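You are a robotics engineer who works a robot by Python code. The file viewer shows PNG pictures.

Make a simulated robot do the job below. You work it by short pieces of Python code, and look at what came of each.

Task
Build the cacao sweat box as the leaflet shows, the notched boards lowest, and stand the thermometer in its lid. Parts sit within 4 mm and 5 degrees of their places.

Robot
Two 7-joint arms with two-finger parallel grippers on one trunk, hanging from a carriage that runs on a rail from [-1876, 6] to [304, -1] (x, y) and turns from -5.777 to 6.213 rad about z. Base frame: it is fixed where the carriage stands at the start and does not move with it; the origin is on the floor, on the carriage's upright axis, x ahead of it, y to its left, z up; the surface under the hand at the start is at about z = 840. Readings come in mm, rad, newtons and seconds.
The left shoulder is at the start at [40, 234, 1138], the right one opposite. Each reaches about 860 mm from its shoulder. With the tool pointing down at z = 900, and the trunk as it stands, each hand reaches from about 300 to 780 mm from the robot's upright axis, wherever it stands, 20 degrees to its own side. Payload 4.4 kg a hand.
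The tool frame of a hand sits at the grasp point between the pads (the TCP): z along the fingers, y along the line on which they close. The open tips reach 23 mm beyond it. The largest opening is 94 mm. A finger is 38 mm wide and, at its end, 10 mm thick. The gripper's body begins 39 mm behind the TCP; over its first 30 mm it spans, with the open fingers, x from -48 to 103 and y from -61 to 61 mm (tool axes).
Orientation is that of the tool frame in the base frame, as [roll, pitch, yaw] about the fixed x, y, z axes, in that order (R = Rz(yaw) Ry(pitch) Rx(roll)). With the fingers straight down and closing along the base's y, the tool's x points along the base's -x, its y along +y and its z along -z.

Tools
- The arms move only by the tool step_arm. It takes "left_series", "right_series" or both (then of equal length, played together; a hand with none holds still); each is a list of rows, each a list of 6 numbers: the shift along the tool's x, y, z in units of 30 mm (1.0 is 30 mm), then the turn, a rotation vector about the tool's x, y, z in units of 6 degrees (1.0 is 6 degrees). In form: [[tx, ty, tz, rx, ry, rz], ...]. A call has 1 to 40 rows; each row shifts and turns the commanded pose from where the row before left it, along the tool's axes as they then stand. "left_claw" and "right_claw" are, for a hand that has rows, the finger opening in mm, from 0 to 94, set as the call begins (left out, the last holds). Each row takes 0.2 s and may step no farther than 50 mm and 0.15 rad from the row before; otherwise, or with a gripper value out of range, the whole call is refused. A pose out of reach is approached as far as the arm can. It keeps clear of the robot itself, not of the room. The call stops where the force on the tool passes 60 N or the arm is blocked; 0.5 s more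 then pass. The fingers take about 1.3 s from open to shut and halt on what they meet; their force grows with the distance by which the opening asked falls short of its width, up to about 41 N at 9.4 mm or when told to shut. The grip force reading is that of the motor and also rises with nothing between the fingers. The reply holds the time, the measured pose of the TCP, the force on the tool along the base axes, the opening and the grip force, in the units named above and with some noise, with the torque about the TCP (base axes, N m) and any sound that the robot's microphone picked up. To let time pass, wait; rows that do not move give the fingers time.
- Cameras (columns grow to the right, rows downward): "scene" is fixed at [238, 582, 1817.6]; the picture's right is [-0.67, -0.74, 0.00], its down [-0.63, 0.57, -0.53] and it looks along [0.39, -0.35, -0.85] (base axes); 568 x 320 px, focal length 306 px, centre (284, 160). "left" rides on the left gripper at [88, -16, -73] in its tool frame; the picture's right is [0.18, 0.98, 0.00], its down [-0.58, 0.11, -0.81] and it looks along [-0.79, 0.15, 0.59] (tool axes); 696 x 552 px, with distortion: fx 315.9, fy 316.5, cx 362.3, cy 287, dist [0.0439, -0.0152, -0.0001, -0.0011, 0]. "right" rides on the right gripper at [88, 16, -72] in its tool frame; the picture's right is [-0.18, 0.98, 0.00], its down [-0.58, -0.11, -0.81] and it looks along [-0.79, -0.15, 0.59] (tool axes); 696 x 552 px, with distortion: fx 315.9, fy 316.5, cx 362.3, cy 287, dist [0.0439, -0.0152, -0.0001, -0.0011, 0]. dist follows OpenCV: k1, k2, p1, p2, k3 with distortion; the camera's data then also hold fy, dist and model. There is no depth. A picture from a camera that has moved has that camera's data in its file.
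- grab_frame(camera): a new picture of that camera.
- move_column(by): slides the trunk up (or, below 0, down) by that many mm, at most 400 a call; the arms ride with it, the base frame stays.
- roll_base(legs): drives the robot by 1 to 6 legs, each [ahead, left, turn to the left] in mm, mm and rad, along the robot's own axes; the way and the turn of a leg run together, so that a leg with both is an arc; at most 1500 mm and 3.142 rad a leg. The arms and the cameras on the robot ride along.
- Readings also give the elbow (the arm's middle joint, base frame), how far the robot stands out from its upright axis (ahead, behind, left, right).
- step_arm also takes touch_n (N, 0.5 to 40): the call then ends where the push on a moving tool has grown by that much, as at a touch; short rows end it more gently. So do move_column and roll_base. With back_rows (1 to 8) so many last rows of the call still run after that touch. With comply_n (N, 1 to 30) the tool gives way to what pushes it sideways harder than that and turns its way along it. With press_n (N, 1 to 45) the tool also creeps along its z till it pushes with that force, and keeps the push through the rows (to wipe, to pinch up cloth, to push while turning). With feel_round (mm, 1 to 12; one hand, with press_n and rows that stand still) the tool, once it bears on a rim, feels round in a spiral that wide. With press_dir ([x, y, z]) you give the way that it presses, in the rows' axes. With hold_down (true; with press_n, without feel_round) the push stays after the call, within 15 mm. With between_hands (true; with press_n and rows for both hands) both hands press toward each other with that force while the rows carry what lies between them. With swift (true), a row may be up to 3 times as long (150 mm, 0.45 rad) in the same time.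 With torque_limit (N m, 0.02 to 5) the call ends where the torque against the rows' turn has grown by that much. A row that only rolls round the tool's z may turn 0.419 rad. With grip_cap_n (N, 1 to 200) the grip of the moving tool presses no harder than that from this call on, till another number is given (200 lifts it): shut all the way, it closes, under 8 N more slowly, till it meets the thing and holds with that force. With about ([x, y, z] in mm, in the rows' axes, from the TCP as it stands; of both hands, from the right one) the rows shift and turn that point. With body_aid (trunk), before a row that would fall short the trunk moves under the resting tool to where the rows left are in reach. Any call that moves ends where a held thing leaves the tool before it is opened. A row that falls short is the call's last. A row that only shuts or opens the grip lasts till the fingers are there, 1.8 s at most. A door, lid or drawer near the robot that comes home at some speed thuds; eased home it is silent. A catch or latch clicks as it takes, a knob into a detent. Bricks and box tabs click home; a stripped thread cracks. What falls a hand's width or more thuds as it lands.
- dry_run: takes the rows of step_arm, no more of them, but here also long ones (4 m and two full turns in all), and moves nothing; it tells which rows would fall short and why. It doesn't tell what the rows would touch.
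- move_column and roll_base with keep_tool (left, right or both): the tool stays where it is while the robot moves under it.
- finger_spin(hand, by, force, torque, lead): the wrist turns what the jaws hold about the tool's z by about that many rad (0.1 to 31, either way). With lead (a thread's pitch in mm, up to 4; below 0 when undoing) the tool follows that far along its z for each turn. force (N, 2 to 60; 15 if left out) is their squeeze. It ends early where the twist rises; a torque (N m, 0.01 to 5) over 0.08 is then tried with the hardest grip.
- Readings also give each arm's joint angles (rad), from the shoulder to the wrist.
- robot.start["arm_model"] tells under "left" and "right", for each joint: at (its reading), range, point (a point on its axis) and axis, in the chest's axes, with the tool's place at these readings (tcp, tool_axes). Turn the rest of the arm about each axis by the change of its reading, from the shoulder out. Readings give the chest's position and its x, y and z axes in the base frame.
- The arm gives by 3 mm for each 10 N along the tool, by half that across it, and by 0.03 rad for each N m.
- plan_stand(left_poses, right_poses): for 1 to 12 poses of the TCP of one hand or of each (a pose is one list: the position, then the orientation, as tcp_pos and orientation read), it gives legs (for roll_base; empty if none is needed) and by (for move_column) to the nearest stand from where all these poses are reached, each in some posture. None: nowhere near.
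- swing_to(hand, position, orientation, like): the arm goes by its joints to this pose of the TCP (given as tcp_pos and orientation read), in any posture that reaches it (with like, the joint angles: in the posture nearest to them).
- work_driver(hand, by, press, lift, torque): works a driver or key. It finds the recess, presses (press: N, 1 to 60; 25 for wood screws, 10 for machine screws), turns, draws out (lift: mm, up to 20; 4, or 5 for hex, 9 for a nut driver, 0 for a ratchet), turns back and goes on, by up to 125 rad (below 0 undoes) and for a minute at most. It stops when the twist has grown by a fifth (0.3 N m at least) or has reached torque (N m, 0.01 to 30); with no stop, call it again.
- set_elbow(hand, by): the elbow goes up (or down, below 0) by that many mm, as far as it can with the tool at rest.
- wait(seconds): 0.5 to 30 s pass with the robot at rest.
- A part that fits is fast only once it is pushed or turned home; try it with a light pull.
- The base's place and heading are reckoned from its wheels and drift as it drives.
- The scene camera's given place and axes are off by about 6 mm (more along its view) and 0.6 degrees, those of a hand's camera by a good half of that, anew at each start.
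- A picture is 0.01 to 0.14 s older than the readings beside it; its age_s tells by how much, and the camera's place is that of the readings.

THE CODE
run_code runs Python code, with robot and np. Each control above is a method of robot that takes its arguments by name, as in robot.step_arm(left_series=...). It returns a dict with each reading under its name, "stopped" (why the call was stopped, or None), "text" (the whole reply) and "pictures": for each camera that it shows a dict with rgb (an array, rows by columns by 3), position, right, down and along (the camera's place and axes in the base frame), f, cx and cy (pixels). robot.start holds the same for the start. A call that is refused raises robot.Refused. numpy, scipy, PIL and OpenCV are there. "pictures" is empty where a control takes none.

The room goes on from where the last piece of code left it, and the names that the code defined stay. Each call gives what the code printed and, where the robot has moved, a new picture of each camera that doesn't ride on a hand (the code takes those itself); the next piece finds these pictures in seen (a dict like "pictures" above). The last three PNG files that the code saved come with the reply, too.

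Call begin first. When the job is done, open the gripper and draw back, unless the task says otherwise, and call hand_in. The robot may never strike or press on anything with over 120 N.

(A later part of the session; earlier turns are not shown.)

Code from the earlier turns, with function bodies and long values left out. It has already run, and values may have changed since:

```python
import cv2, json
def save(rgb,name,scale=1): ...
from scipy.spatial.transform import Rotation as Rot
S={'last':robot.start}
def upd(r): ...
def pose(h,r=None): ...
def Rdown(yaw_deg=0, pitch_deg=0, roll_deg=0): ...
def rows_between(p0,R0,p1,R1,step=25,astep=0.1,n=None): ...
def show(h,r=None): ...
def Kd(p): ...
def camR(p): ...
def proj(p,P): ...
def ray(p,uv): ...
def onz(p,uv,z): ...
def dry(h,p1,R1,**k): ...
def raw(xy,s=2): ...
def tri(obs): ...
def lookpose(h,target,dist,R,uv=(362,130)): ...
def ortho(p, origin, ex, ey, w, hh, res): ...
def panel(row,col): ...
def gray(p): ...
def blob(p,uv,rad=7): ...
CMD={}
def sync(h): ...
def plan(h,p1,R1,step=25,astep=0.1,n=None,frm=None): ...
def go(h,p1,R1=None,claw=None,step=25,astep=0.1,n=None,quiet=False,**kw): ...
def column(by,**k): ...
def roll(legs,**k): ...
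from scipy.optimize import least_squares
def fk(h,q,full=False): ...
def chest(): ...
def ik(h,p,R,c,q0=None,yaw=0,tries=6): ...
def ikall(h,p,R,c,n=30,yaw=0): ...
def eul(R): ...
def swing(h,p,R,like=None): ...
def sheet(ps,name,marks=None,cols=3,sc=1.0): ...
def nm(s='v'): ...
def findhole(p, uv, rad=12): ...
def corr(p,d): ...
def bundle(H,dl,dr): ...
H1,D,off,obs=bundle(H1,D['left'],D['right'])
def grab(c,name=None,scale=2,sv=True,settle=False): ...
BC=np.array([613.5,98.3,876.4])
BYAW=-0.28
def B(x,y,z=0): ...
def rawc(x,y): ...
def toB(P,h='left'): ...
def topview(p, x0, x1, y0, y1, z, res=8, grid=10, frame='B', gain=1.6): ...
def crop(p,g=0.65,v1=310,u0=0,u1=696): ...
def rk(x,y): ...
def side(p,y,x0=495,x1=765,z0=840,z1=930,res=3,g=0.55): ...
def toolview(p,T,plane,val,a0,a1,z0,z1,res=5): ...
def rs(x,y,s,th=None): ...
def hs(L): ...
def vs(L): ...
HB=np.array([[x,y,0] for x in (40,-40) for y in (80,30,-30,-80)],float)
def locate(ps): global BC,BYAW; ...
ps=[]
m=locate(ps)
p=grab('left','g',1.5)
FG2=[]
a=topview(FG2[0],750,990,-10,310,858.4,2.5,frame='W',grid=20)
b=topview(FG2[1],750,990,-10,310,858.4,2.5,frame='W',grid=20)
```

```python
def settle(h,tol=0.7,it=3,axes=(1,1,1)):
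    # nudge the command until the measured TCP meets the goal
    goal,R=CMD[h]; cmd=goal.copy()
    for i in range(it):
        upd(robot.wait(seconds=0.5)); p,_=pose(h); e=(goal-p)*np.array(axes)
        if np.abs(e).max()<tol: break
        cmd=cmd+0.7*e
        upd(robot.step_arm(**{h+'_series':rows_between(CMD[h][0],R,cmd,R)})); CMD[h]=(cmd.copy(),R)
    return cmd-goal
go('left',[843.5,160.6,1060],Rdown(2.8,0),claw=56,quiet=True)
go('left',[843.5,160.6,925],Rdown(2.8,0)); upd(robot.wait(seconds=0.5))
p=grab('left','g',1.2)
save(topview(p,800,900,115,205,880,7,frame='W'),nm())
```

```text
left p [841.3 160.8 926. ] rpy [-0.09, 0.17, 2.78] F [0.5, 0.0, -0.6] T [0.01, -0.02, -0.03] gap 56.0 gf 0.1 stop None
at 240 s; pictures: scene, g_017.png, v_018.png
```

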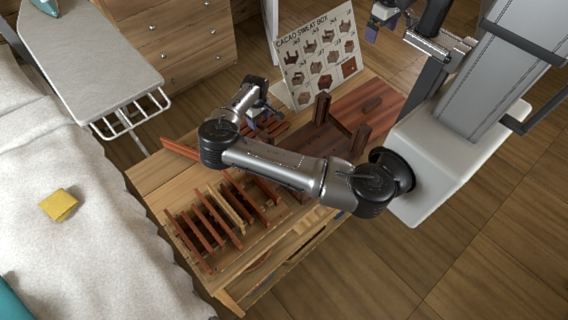

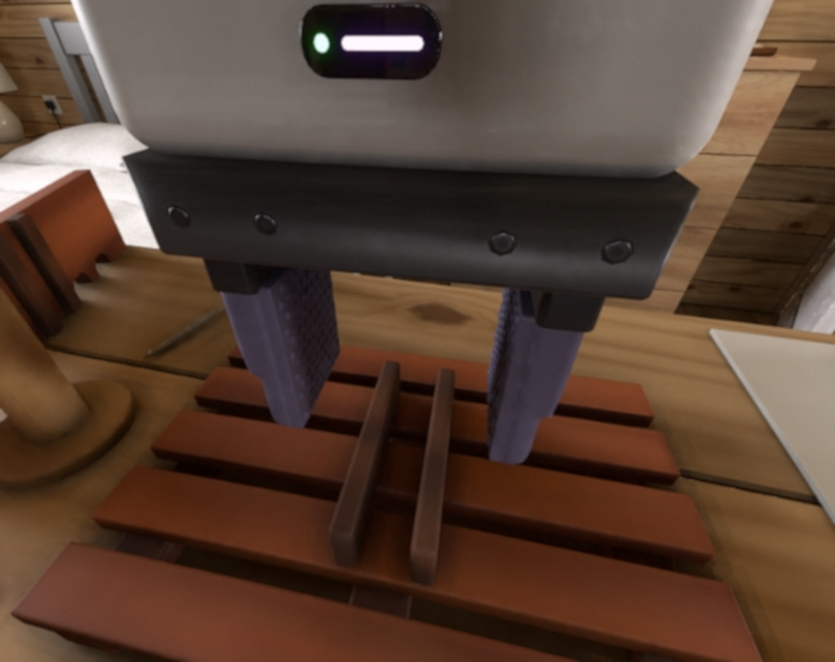

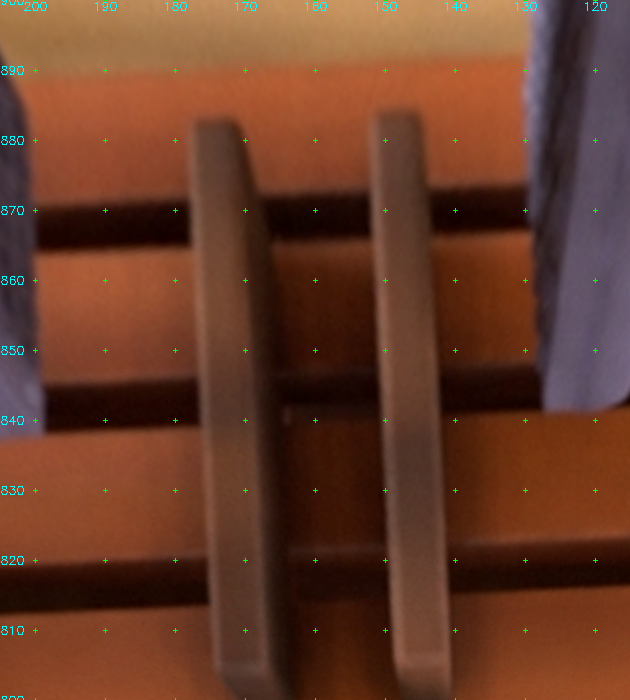

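```python
def claw(h,w,n=1,**k):
    r=upd(robot.step_arm(**{h+'_series':[[0]*6]*n,h+'_claw':w},**k)); show(h); return r
go('left',[844.8,159.8,885.5],Rdown(2.8,0),step=5,touch_n=4)
print(settle('left')); show('left')
claw('left',0,grip_cap_n=30); upd(robot.wait(seconds=0.5)); show('left')
p=grab('left','g',1.2)
```

```text
left p [842.1 160.  886.8] rpy [-0.09, 0.06, 2.78] F [-0.7, 0.1, 0.4] T [0.0, -0.04, -0.01] gap 56.0 gf 0.2 stop None
[1.1 0.2 0.5]
left p [845.8 161.2 886. ] rpy [-0.09, 0.06, 2.78] F [-0.7, -1.0, 0.0] T [0.0, 0.04, -0.03] gap 56.0 gf 0.1 stop None
left p [845.8 162.1 886.8] rpy [-0.09, 0.06, 2.78] F [-0.4, -0.7, 0.4] T [0.14, -0.1, -0.01] gap 33.4 gf 24.0 stop None
left p [845.9 162.1 886.8] rpy [-0.09, 0.06, 2.78] F [0.4, 0.0, 0.5] T [0.12, 0.05, -0.02] gap 33.4 gf 24.0 stop None
at 248 s; pictures: scene, g_019.png
```

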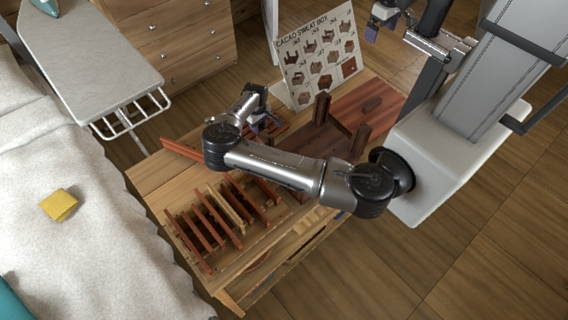

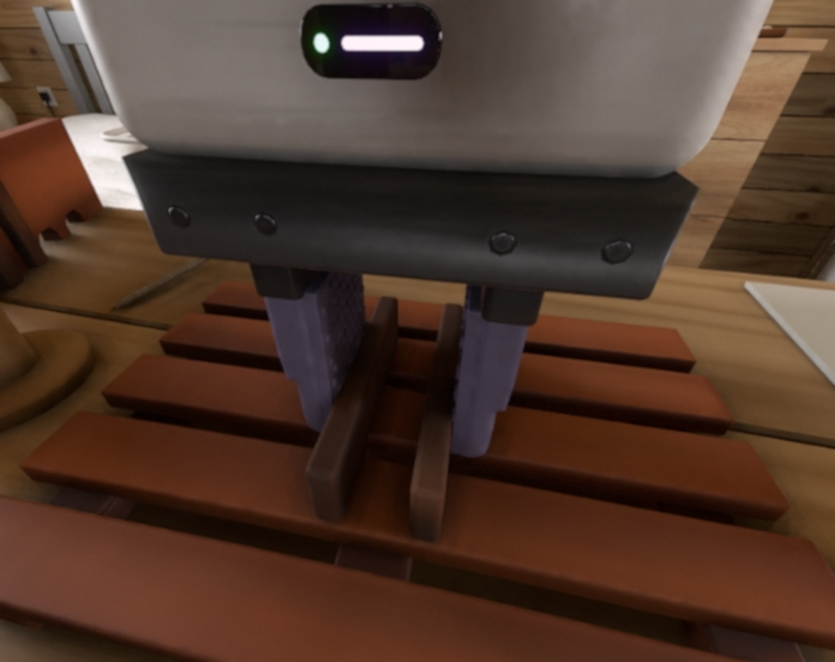

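```python
go('left',[845.9,160,910],Rdown(2.8,0),step=6)
go('left',[845.9,150,1085],Rdown(2.8,0),step=15)
r=upd(robot.wait(seconds=1)); print(r['left_mean force'])
p=grab('left')
def tooltop(p,z,x0,x1,y0,y1,res=4,grid=20,T=None):
    # view of the plane tool z=const; up = tool -x, left = tool +y
    t,R=T or p['tool']
    im=ortho(p,t+R@[x0,y1,z],-R[:,1],R[:,0],y1-y0,x1-x0,res); im=((im/255.)**0.7*255).astype(np.uint8)
    for x in np.arange(np.ceil(x0/grid)*grid,x1+.01,grid):
        v=int(round((x-x0)*res)); cv2.putText(im,'%d'%x,(0,v+4),0,0.4,(0,255,255),1)
        for y in np.arange(np.ceil(y0/grid)*grid,y1+.01,grid): cv2.drawMarker(im,(int(round((y1-y)*res)),v),(0,255,0),cv2.MARKER_CROSS,5,1)
    for y in np.arange(np.ceil(y0/grid)*grid,y1+.01,grid): cv2.putText(im,'%d'%y,(int(round((y1-y)*res))-10,10),0,0.4,(0,255,255),1)
    return im
save(tooltop(p,28.4,-90,90,-130,130,6,10),nm())
```

```text
left p [846.  159.2 910.7] rpy [-0.21, 0.06, 2.78] F [-0.6, -0.6, -2.3] T [-0.03, -0.03, 0.0] gap 33.4 gf 23.9 stop None
left p [ 846.2  150.1 1083.3] rpy [-0.09, 0.17, 2.78] F [1.0, 0.6, -1.9] T [0.0, -0.03, -0.03] gap 33.4 gf 23.3 stop None
[0.12, 0.15, -2.1]
at 254 s; pictures: scene, v_020.png
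```

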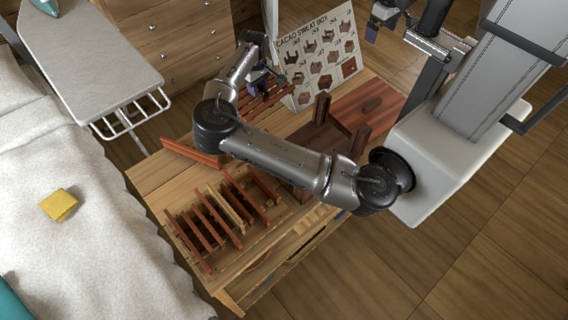

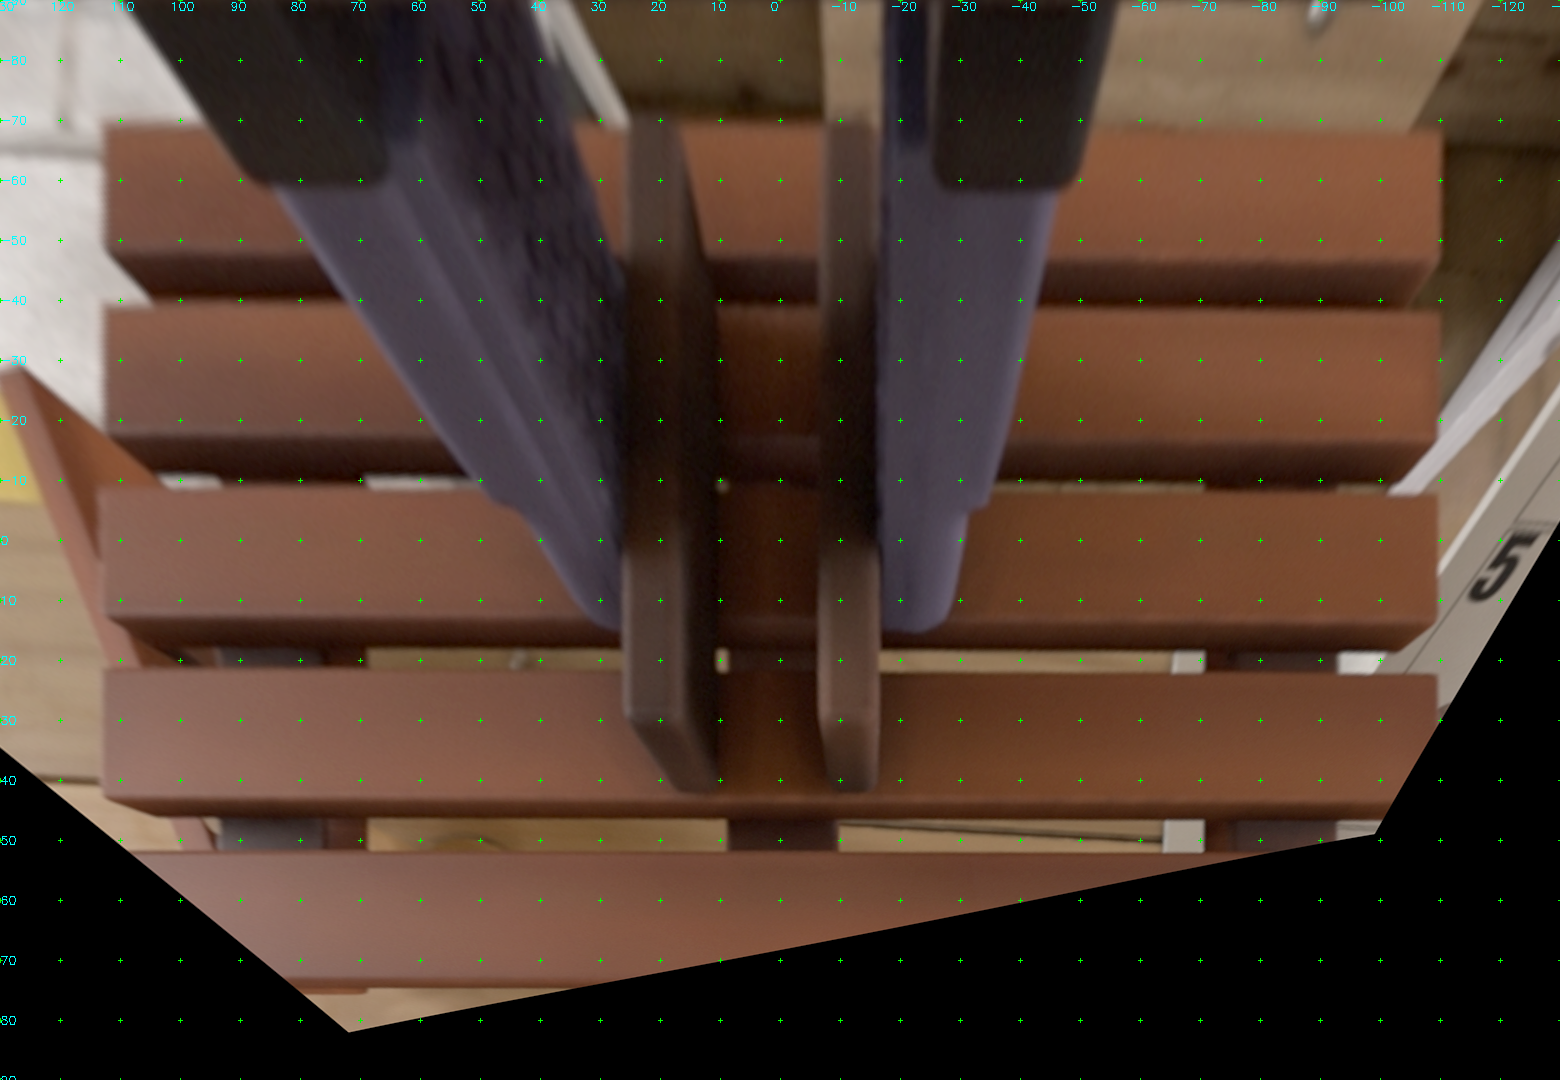

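```python
Rb=Rdown(BYAW+0.2,0)
go('left',[615.7,97.7,1085],Rb,step=20)
go('left',[615.7,97.7,1066],Rb,step=10); upd(robot.wait(seconds=0.5)); show('left')
p=grab('left','g',1.5)
save(topview(p,-130,130,-170,170,136,4,grid=20),nm())
```

```text
left p [ 614.    96.8 1086. ] rpy [-0.21, -0.11, -0.09] F [-0.1, -0.6, -1.0] T [0.01, -0.02, -0.02] gap 33.4 gf 23.9 stop None
left p [ 615.7   98.4 1066.4] rpy [-0.21, -0.11, -0.03] F [0.0, -0.7, -2.2] T [0.0, -0.01, -0.01] gap 33.4 gf 23.9 stop None
left p [ 615.5   98.4 1066.4] rpy [-0.21, -0.11, -0.09] F [-1.0, 0.4, -1.6] T [-0.01, -0.04, 0.02] gap 33.4 gf 23.7 stop None
at 258 s; pictures: scene, g_021.png, v_022.png
```

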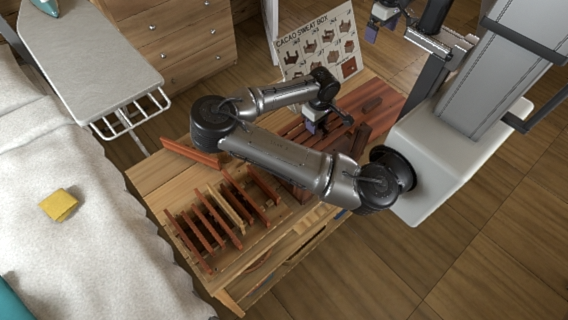

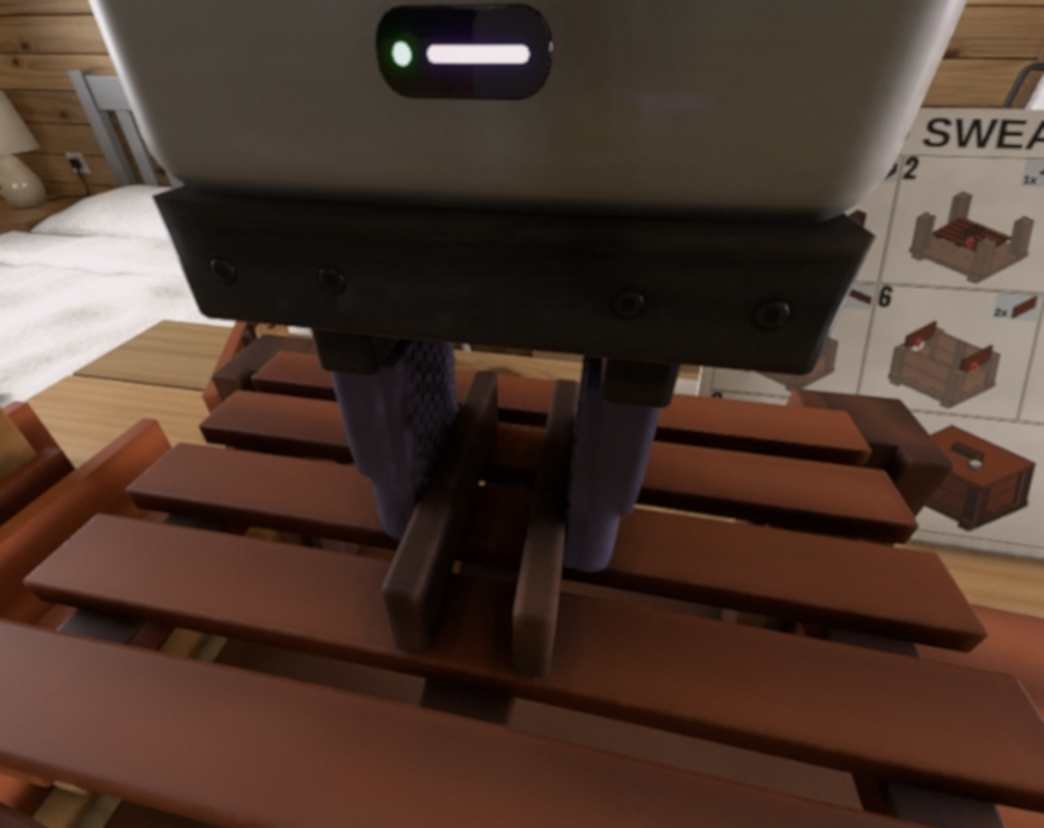

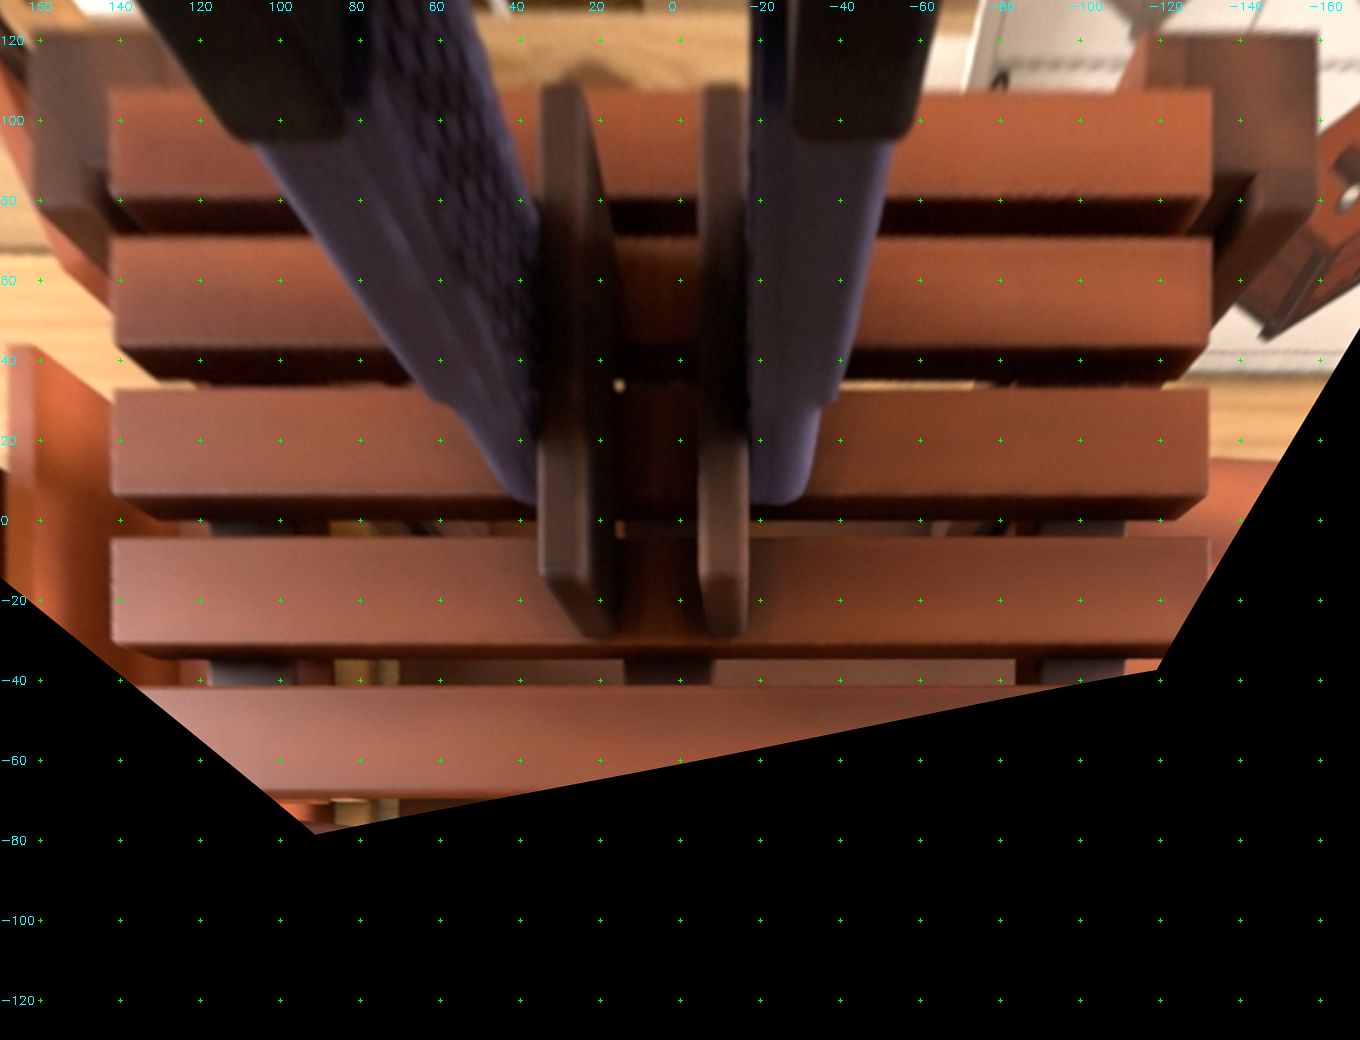

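```python
r=go('left',[615.7,97.7,1020],Rb,step=4,touch_n=3)
if not r['stopped']:
    r=go('left',[615.7,97.7,932],Rb,step=5,touch_n=3)
upd(robot.wait(seconds=0.5)); show('left')
p=grab('left','g',1.5)
save(topview(p,-100,130,-170,170,0,4,grid=20),nm())
```

```text
left p [ 616.9   97.5 1019.7] rpy [-0.21, 0.0, -0.03] F [-0.3, -0.3, -2.7] T [0.04, 0.01, 0.0] gap 33.4 gf 23.5 stop None
left p [615.3  96.  931.6] rpy [-0.21, 0.0, -0.03] F [-1.1, 0.4, -1.4] T [-0.02, -0.02, -0.01] gap 33.4 gf 23.5 stop None
left p [615.4  96.1 931.9] rpy [-0.21, -0.11, -0.09] F [0.3, -0.2, -2.1] T [0.0, 0.02, -0.03] gap 33.4 gf 23.4 stop None
at 265 s; pictures: scene, g_023.png, v_024.png
```

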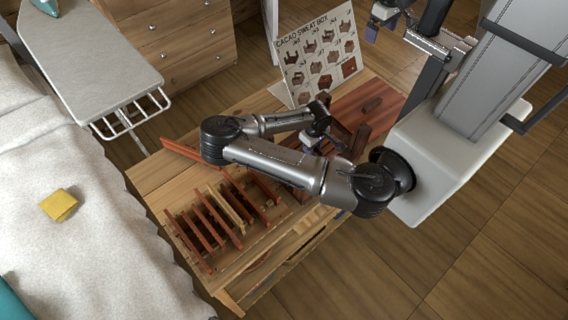

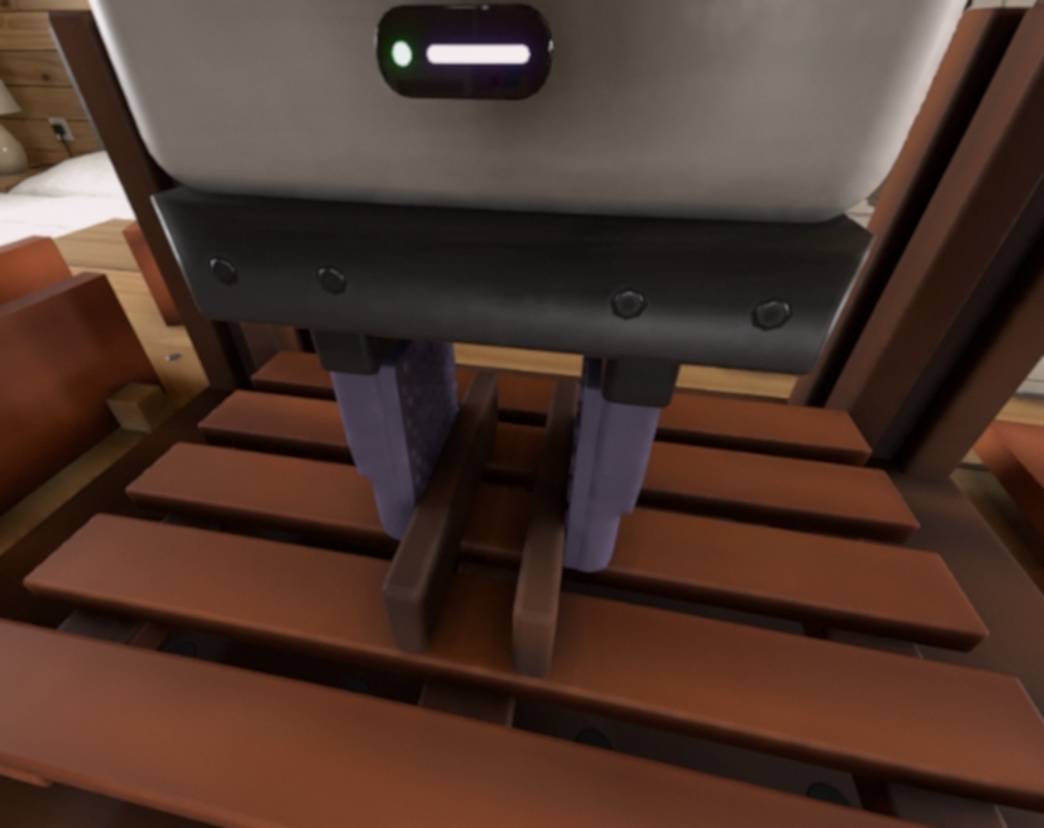

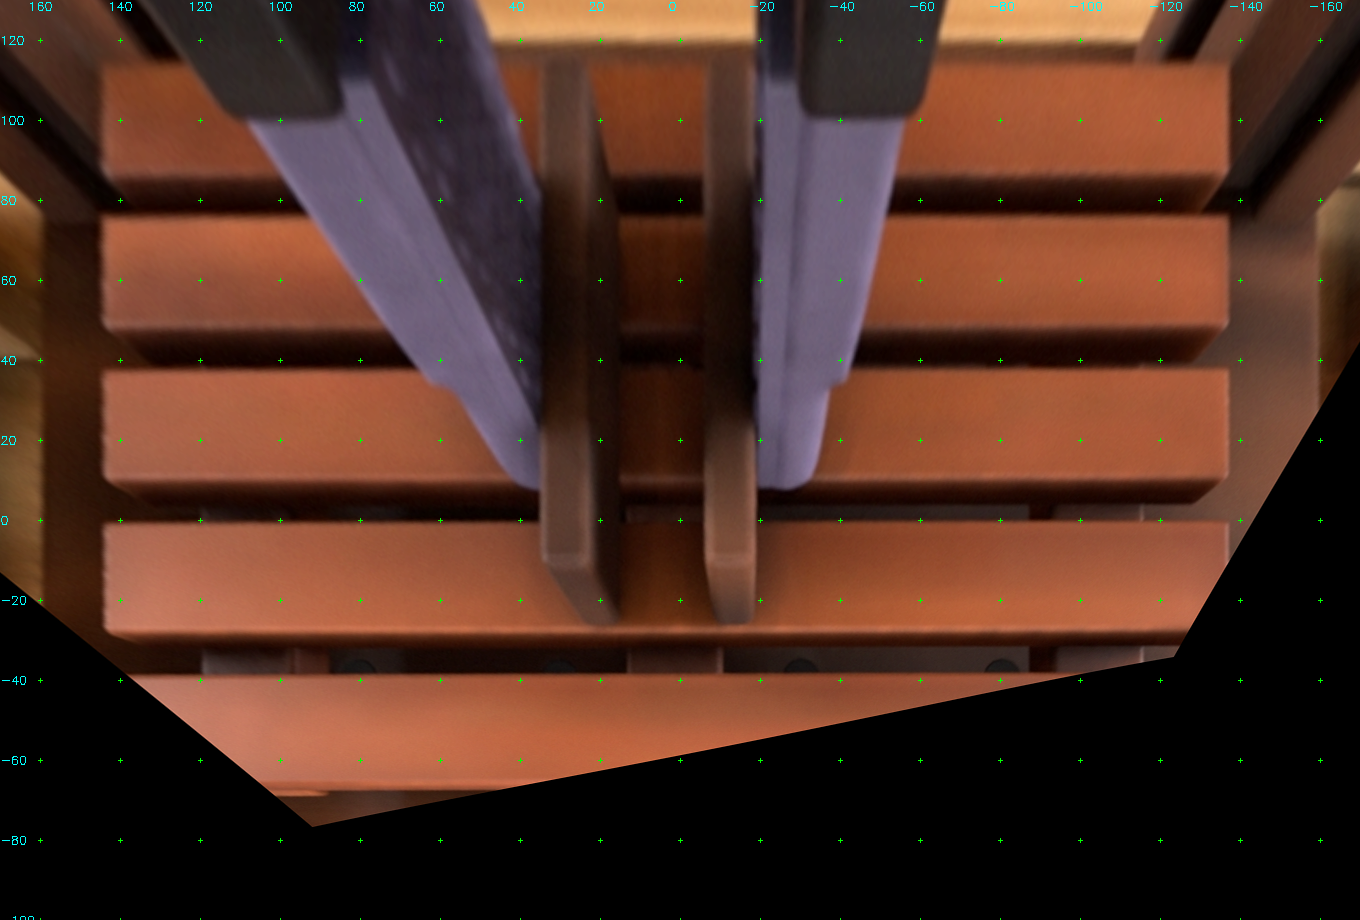

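```python
r=go('left',[615.7,98.4,915],Rb,step=1.5,touch_n=3)
print(r['text'])
upd(robot.wait(seconds=0.5)); show('left')
```

```text
** not at goal: stopped in row 9 (left hand): the force on the tool changed by as much as was asked; the commanded pose now lies on the row's line, as far along as the tool got []
left p [615.8  98.1 922.2] rpy [-0.21, -0.11, -0.03] F [0.2, 0.5, -1.8] T [0.0, 0.0, 0.01] gap 33.4 gf 23.9 stop stopped in row 9 (left hand): the force on the tool changed by as much as was asked; the commanded pose now lies on the row's line, as far along as the tool got
time_s: 267.3
left_tcp_pos: [615.8, 98.1, 922.2]
left_orientation: [-3.138, 0.002, 3.141]
left_wrist_force: [0.2, 0.5, -1.8]
left_torque: [0.0, 0.0, 0.01]
left_finger_gap: 33.4
left_grip_force: 23.9
left_joint angles: [1.595, 0.543, -1.997, 2.335, 1.29, -1.26, 1.829]
left_elbow: [665.6, 404.3, 1192.5]
right_tcp_pos: [685.0, -250.2, 1201.5]
right_orientation: [3.141, 0.004, -3.139]
right_wrist_force: [0.2, 0.3, -1.0]
right_torque: [-0.01, -0.01, 0.01]
right_finger_gap: 94.3
right_grip_force: 0.0
right_joint angles: [2.332, 0.967, -1.965, 2.145, -1.093, 1.562, -2.049]
right_elbow: [510.3, -523.9, 1349.1]
left joints allow a turn about the tool's z of: [5.061, -1.222]
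trunk travel left (down, up): [-334.0, 436.0]
robot x, y, heading: [292.1, 0.5, 0.001]
stands out: [446.0, 94.0, 479.0, 601.0]
chest position: [290.1, 0.6, 1196.2]
chest axes: [[1.0, 0.0022, -0.0001], [-0.0022, 1.0, 0.0], [0.0001, 0.0, 1.0]]
stopped in row 9 (left hand): the force on the tool changed by as much as was asked; the commanded pose now lies on the row's line, as far along as the tool got
left p [615.8  98.  922.3] rpy [-0.21, -0.11, -0.03] F [0.2, -0.8, -2.0] T [0.02, 0.0, -0.02] gap 33.4 gf 23.9 stop None
at 268 s; pictures: scene
```

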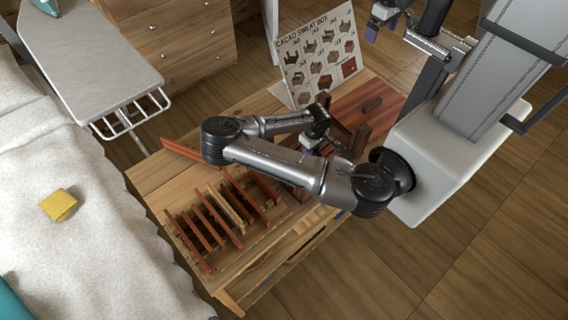

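```python
def rel(h,d,R=None,**k): return go(h,CMD[h][0]+np.array(d,float),R,**k)
rel('left',[0,0,-0.5],quiet=True)
claw('left',54)
rel('left',[0,0,40],step=8,quiet=True); rel('left',[0,0,120],quiet=True)
R=Rdown(-8,-22); tt=lookpose('left',BC,370,R,(362,100)); go('left',tt,R,claw=94); upd(robot.wait(seconds=0.5))
p=grab('left')
save(topview(p,-100,130,-170,170,18,4,grid=10),nm())
```

```text
left p [616.2  97.9 920.1] rpy [-0.21, 0.0, -0.03] F [-0.8, 0.8, -0.1] T [-0.01, 0.02, -0.01] gap 53.9 gf 0.0 stop None
left p [ 659.3   79.8 1140.5] rpy [-0.09, 22.46, -8.0] F [-0.3, -0.3, -1.4] T [-0.02, -0.03, 0.01] gap 93.5 gf 0.0 stop None
at 274 s; pictures: scene, v_025.png
```

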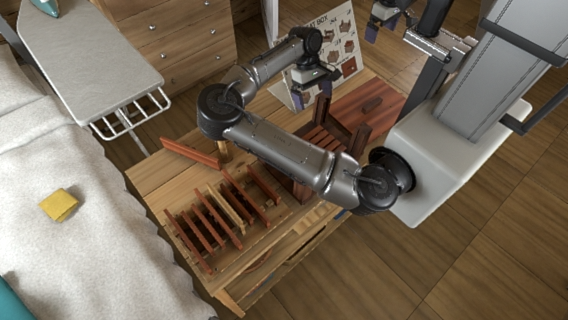

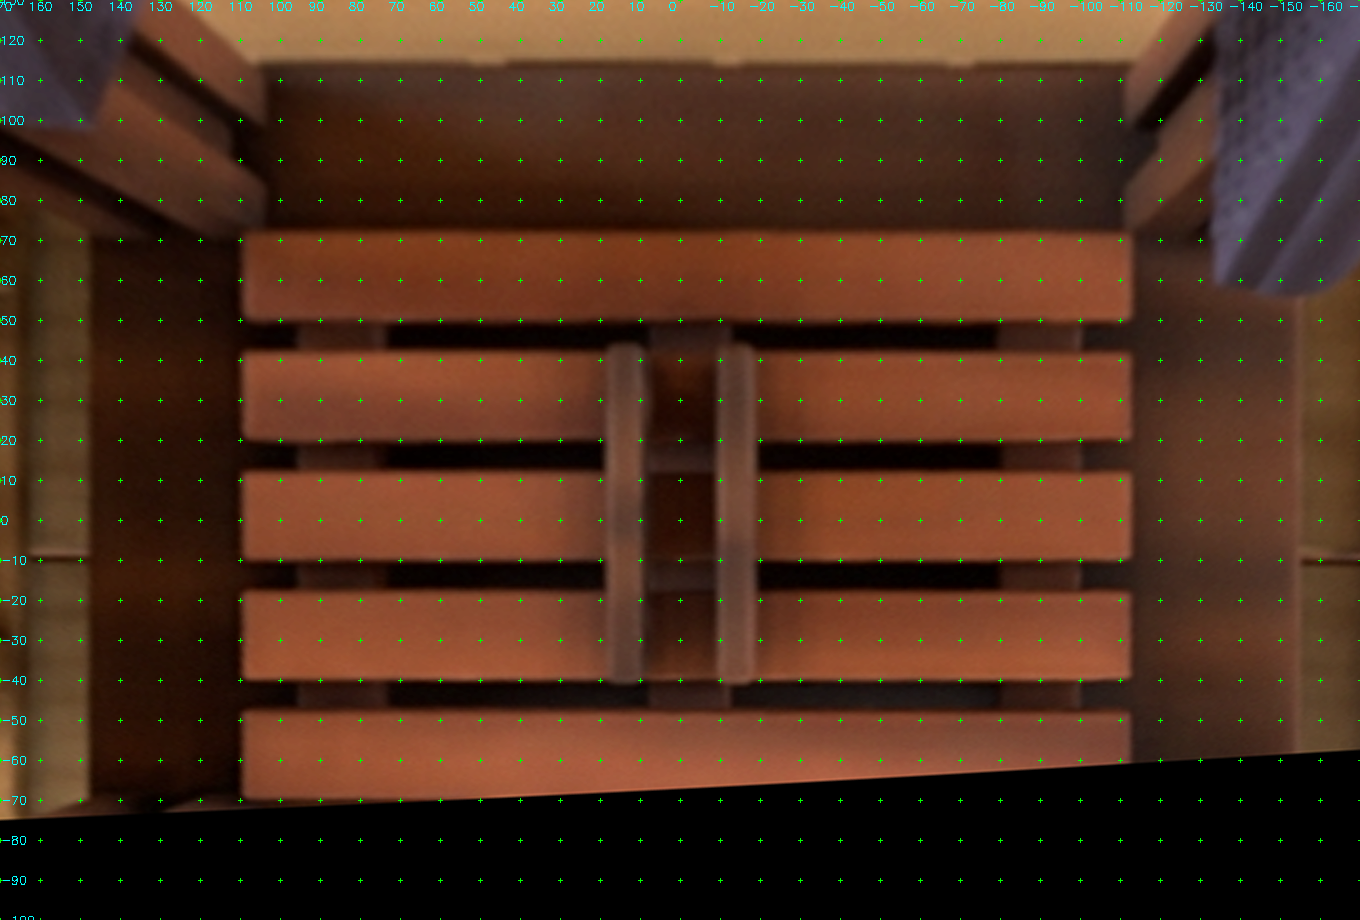

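```python
go('left',[760,300,1140],Rdown(10,0),quiet=True)
FB=[]
for tg,R,dist in [([915,428,890],Rdown(12,-12),330),([915,428,890],Rdown(55,5),330),([915,428,890],Rdown(-25,5),330)]:
    tt=lookpose('left',tg,dist,R,(362,140)); print(tt)
    d=robot.dry_run(left_series=plan('left',tt,R))
    if 'every row' not in d['text']: print(d['text']); continue
    go('left',tt,R,quiet=True); upd(robot.wait(seconds=0.5)); FB.append(grab('left'))
save(np.vstack([crop(p,0.7) for p in FB]),nm(),1.6)
save(hs([topview(p,780,1050,350,510,908,3.3,frame='W',grid=20,gain=1.3) for p in FB]),nm())
```

```text
[ 896.6  410.6 1114.1]
[ 876.4  349.8 1097.9]
[ 831.3  452.5 1097.9]
at 285 s; pictures: scene, v_026.png, v_027.png
```

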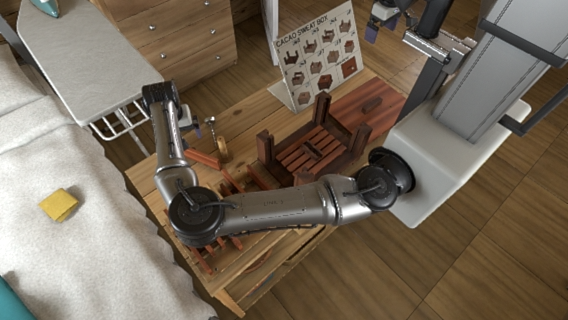

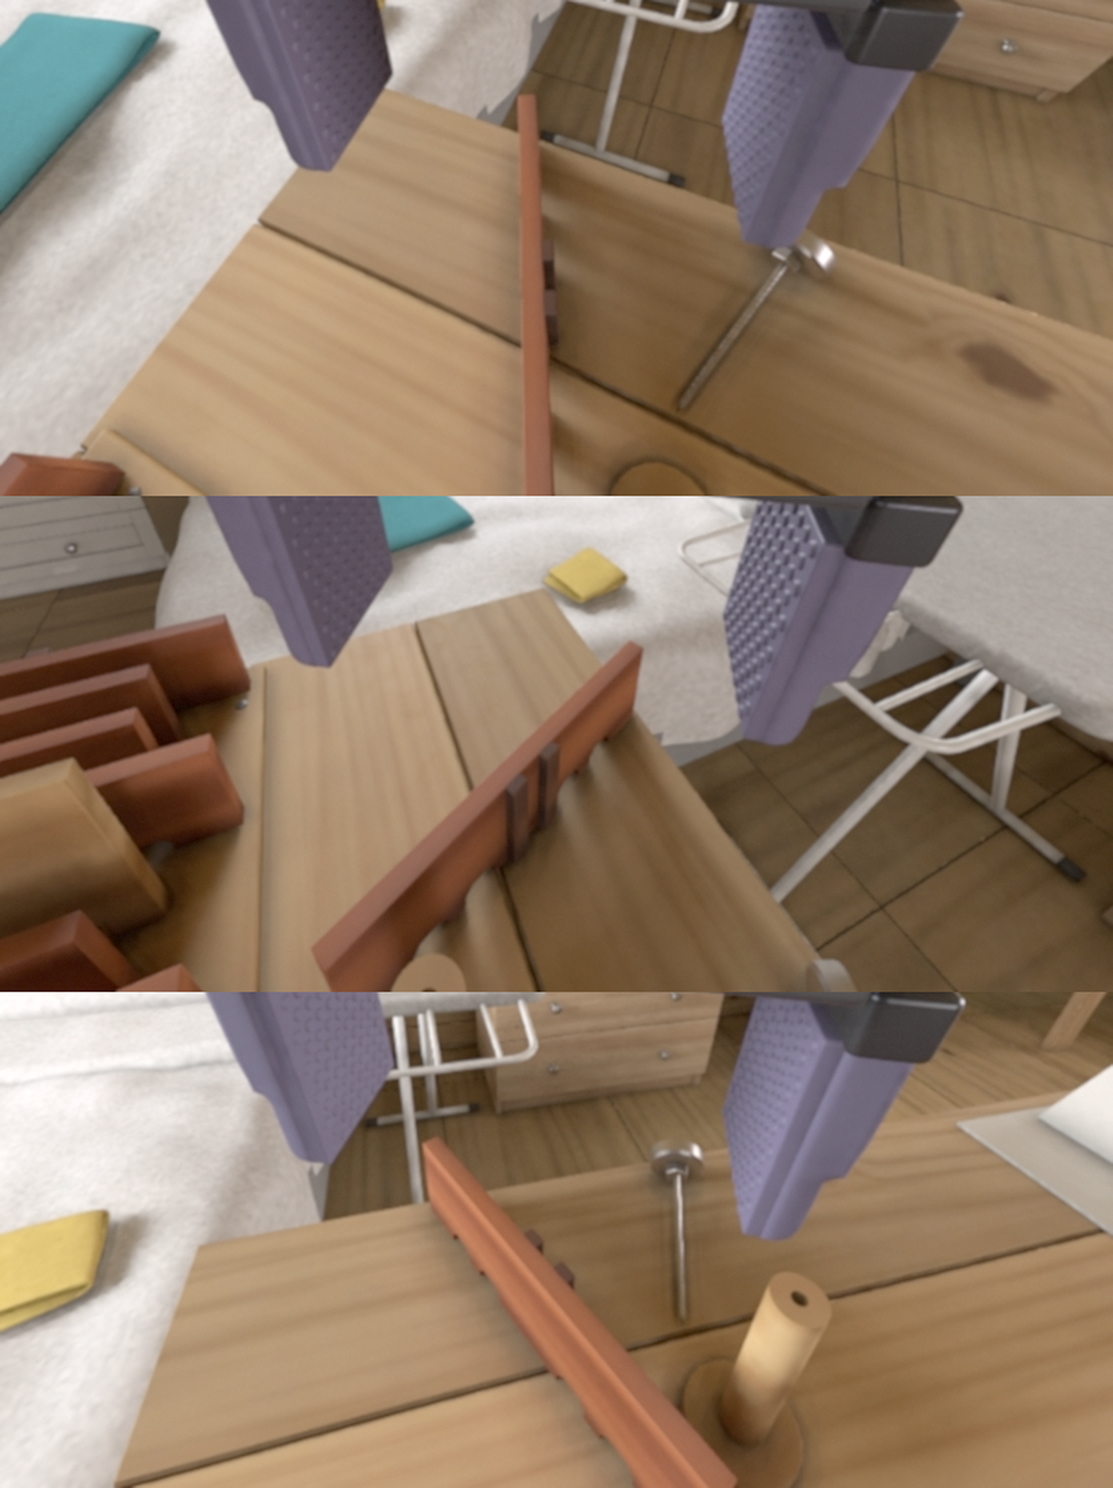

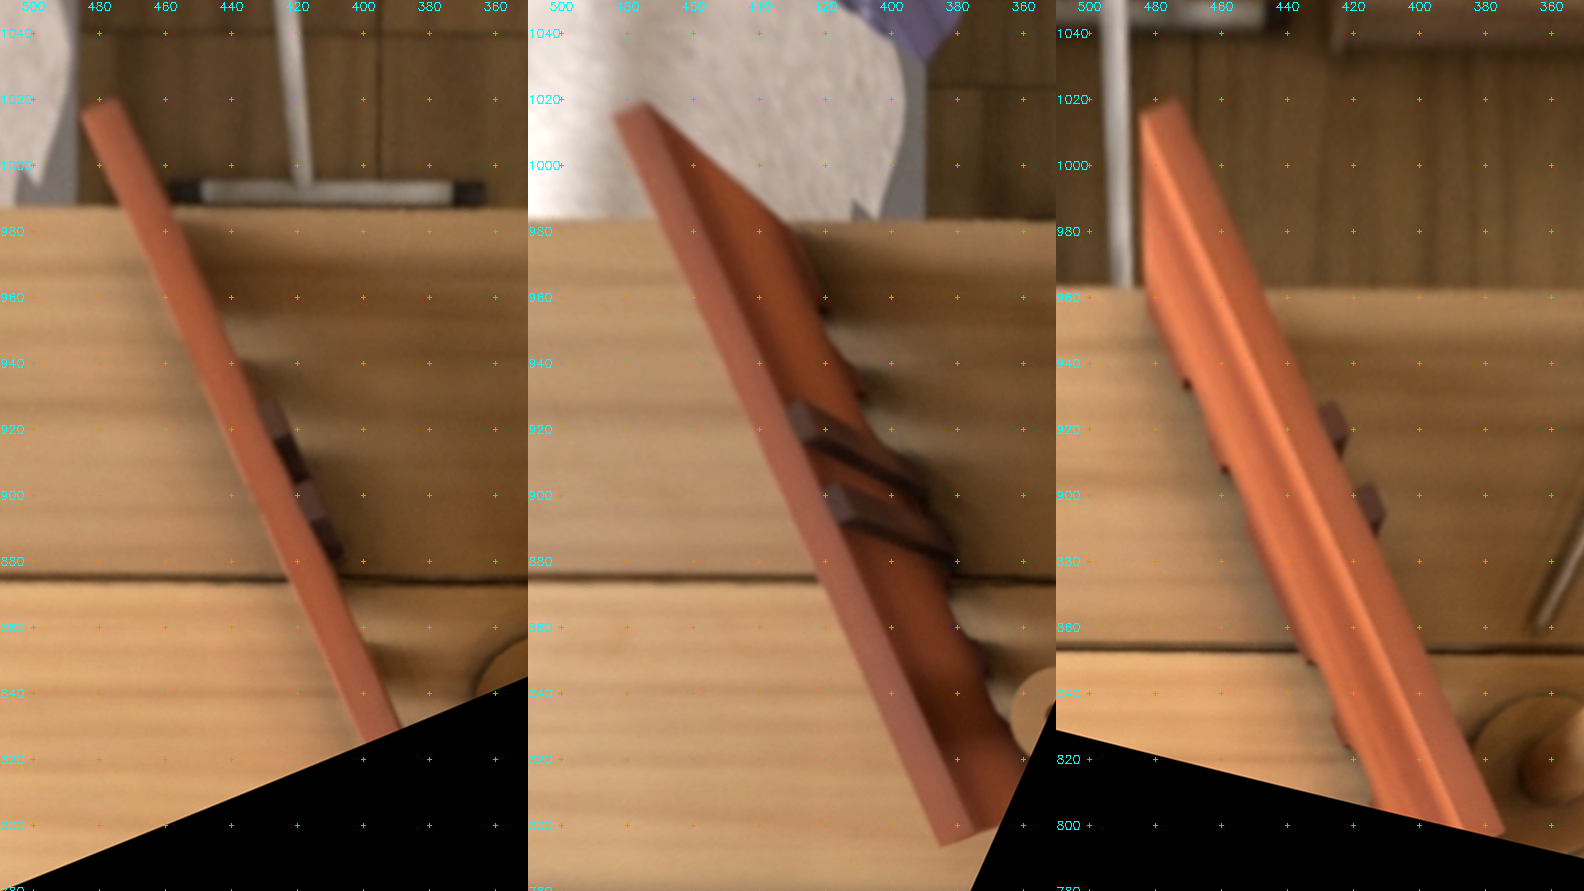

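```python
Rg=Rdown(24.2,0); gp=np.array([947.6,447.9])
dry('left',[*gp,1000],Rg)
go('left',[*gp,1010],Rg,claw=44,quiet=True)
go('left',[*gp,950],Rg,step=10); upd(robot.wait(seconds=0.5))
p=grab('left','g',1.2)
save(topview(p,880,1030,400,500,908,6,frame='W',grid=10,gain=1.3),nm())
```

```text
every row is in reach
left p [948.5 447.7 949.9] rpy [0.09, 0.17, 24.38] F [-0.2, 0.3, 0.6] T [0.01, -0.03, 0.05] gap 44.1 gf 0.0 stop None
at 290 s; pictures: scene, g_028.png, v_029.png
```

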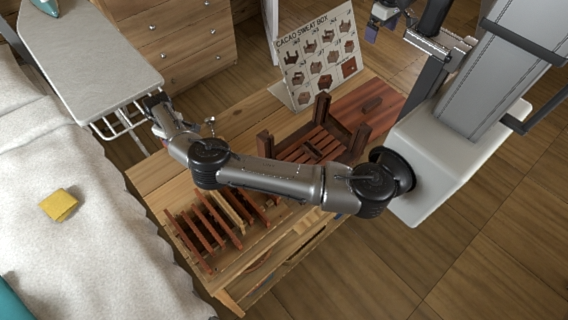

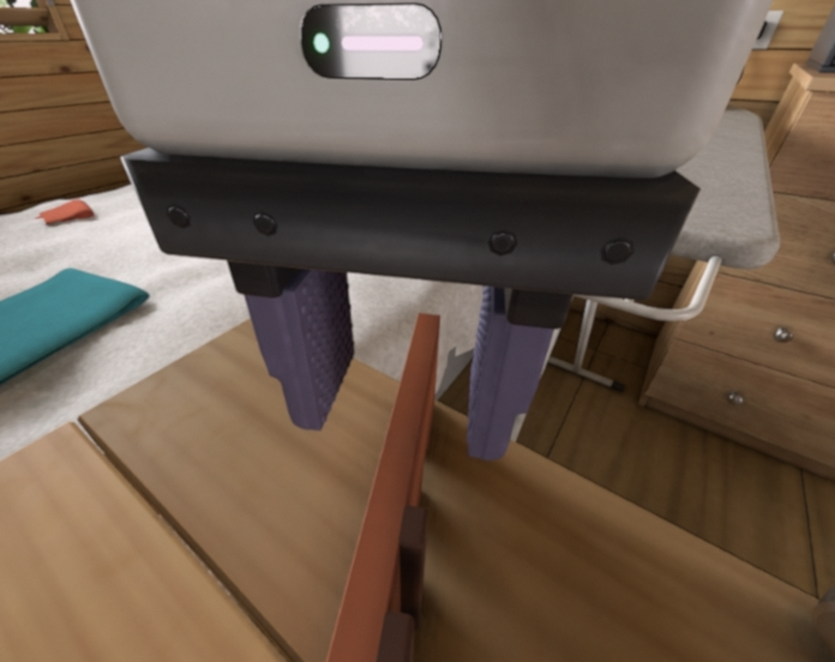

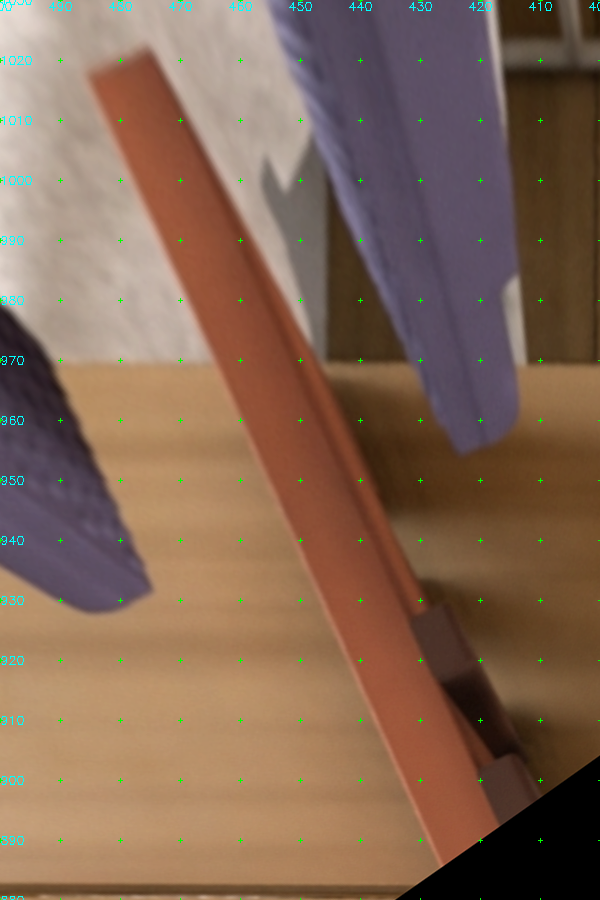

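```python
go('left',[947.4,447.2,900],Rg,step=5,touch_n=3,claw=30)
print(settle('left',tol=0.8,it=2)); show('left')
claw('left',0,grip_cap_n=200); upd(robot.wait(seconds=0.5)); show('left'); Tg=pose('left')
p=grab('left','g',1.2)
```

```text
left p [948.  446.5 898.4] rpy [0.09, 0.17, 24.38] F [0.0, -0.9, 0.3] T [-0.01, 0.0, -0.02] gap 30.1 gf 0.1 stop None
[0.4 0.6 1.3]
left p [946.4 447.  899.9] rpy [0.09, 0.17, 24.38] F [-0.1, -0.9, 1.2] T [-0.02, 0.02, -0.06] gap 30.1 gf 0.0 stop None
left p [946.7 447.2 900.3] rpy [0.09, 0.17, 24.38] F [-0.2, -1.4, 0.3] T [-0.02, -0.02, -0.03] gap 11.5 gf 41.3 stop None
left p [946.7 447.2 900.3] rpy [0.09, 0.17, 24.38] F [-0.1, 0.5, 0.3] T [-0.04, 0.01, 0.0] gap 11.4 gf 40.8 stop None
at 296 s; pictures: scene, g_030.png
```

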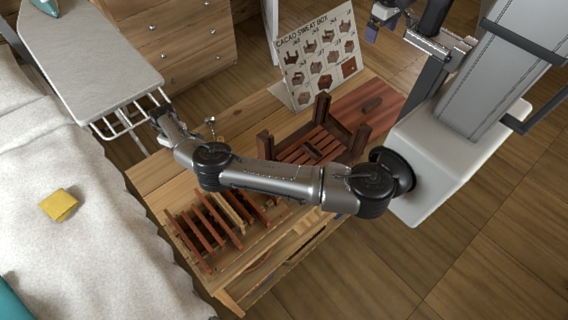

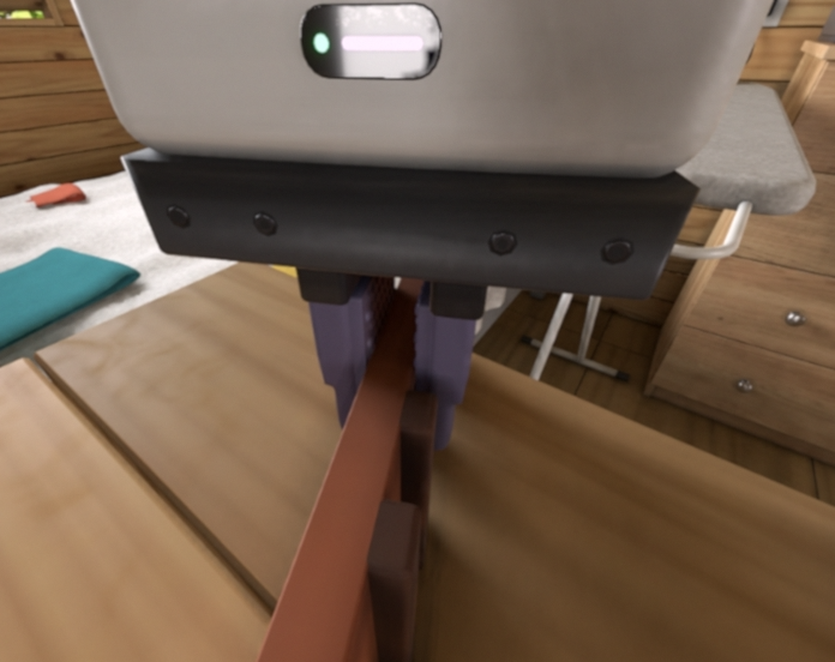

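```python
go('left',[947,447.5,930],Rg,step=6,quiet=True)
go('left',[930,440,1110],Rg,step=20)
r=upd(robot.wait(seconds=1)); print(r['left_mean force'],r['left_torque'])
Rf=Rdown(-90+BYAW,0); tg=B(94.7,-45,0); tg[2]=1110
dry('left',[760,250,1110],Rdown(-40,0))
go('left',[760,250,1110],Rdown(-40,0),step=18,astep=0.07)
dry('left',tg,Rf)
```

```text
left p [ 928.1  437.5 1110. ] rpy [0.09, 0.17, 24.38] F [-0.1, 0.3, -1.3] T [0.04, -0.02, 0.01] gap 11.4 gf 40.8 stop None
[-0.08, 0.03, -1.58] [0.02, -0.08, -0.01]
every row is in reach
left p [ 759.2  249.  1108.2] rpy [0.09, 0.17, -39.74] F [-0.7, -0.4, -1.0] T [-0.05, -0.02, -0.01] gap 11.4 gf 40.6 stop None
every row is in reach
at 304 s; pictures: scene
```

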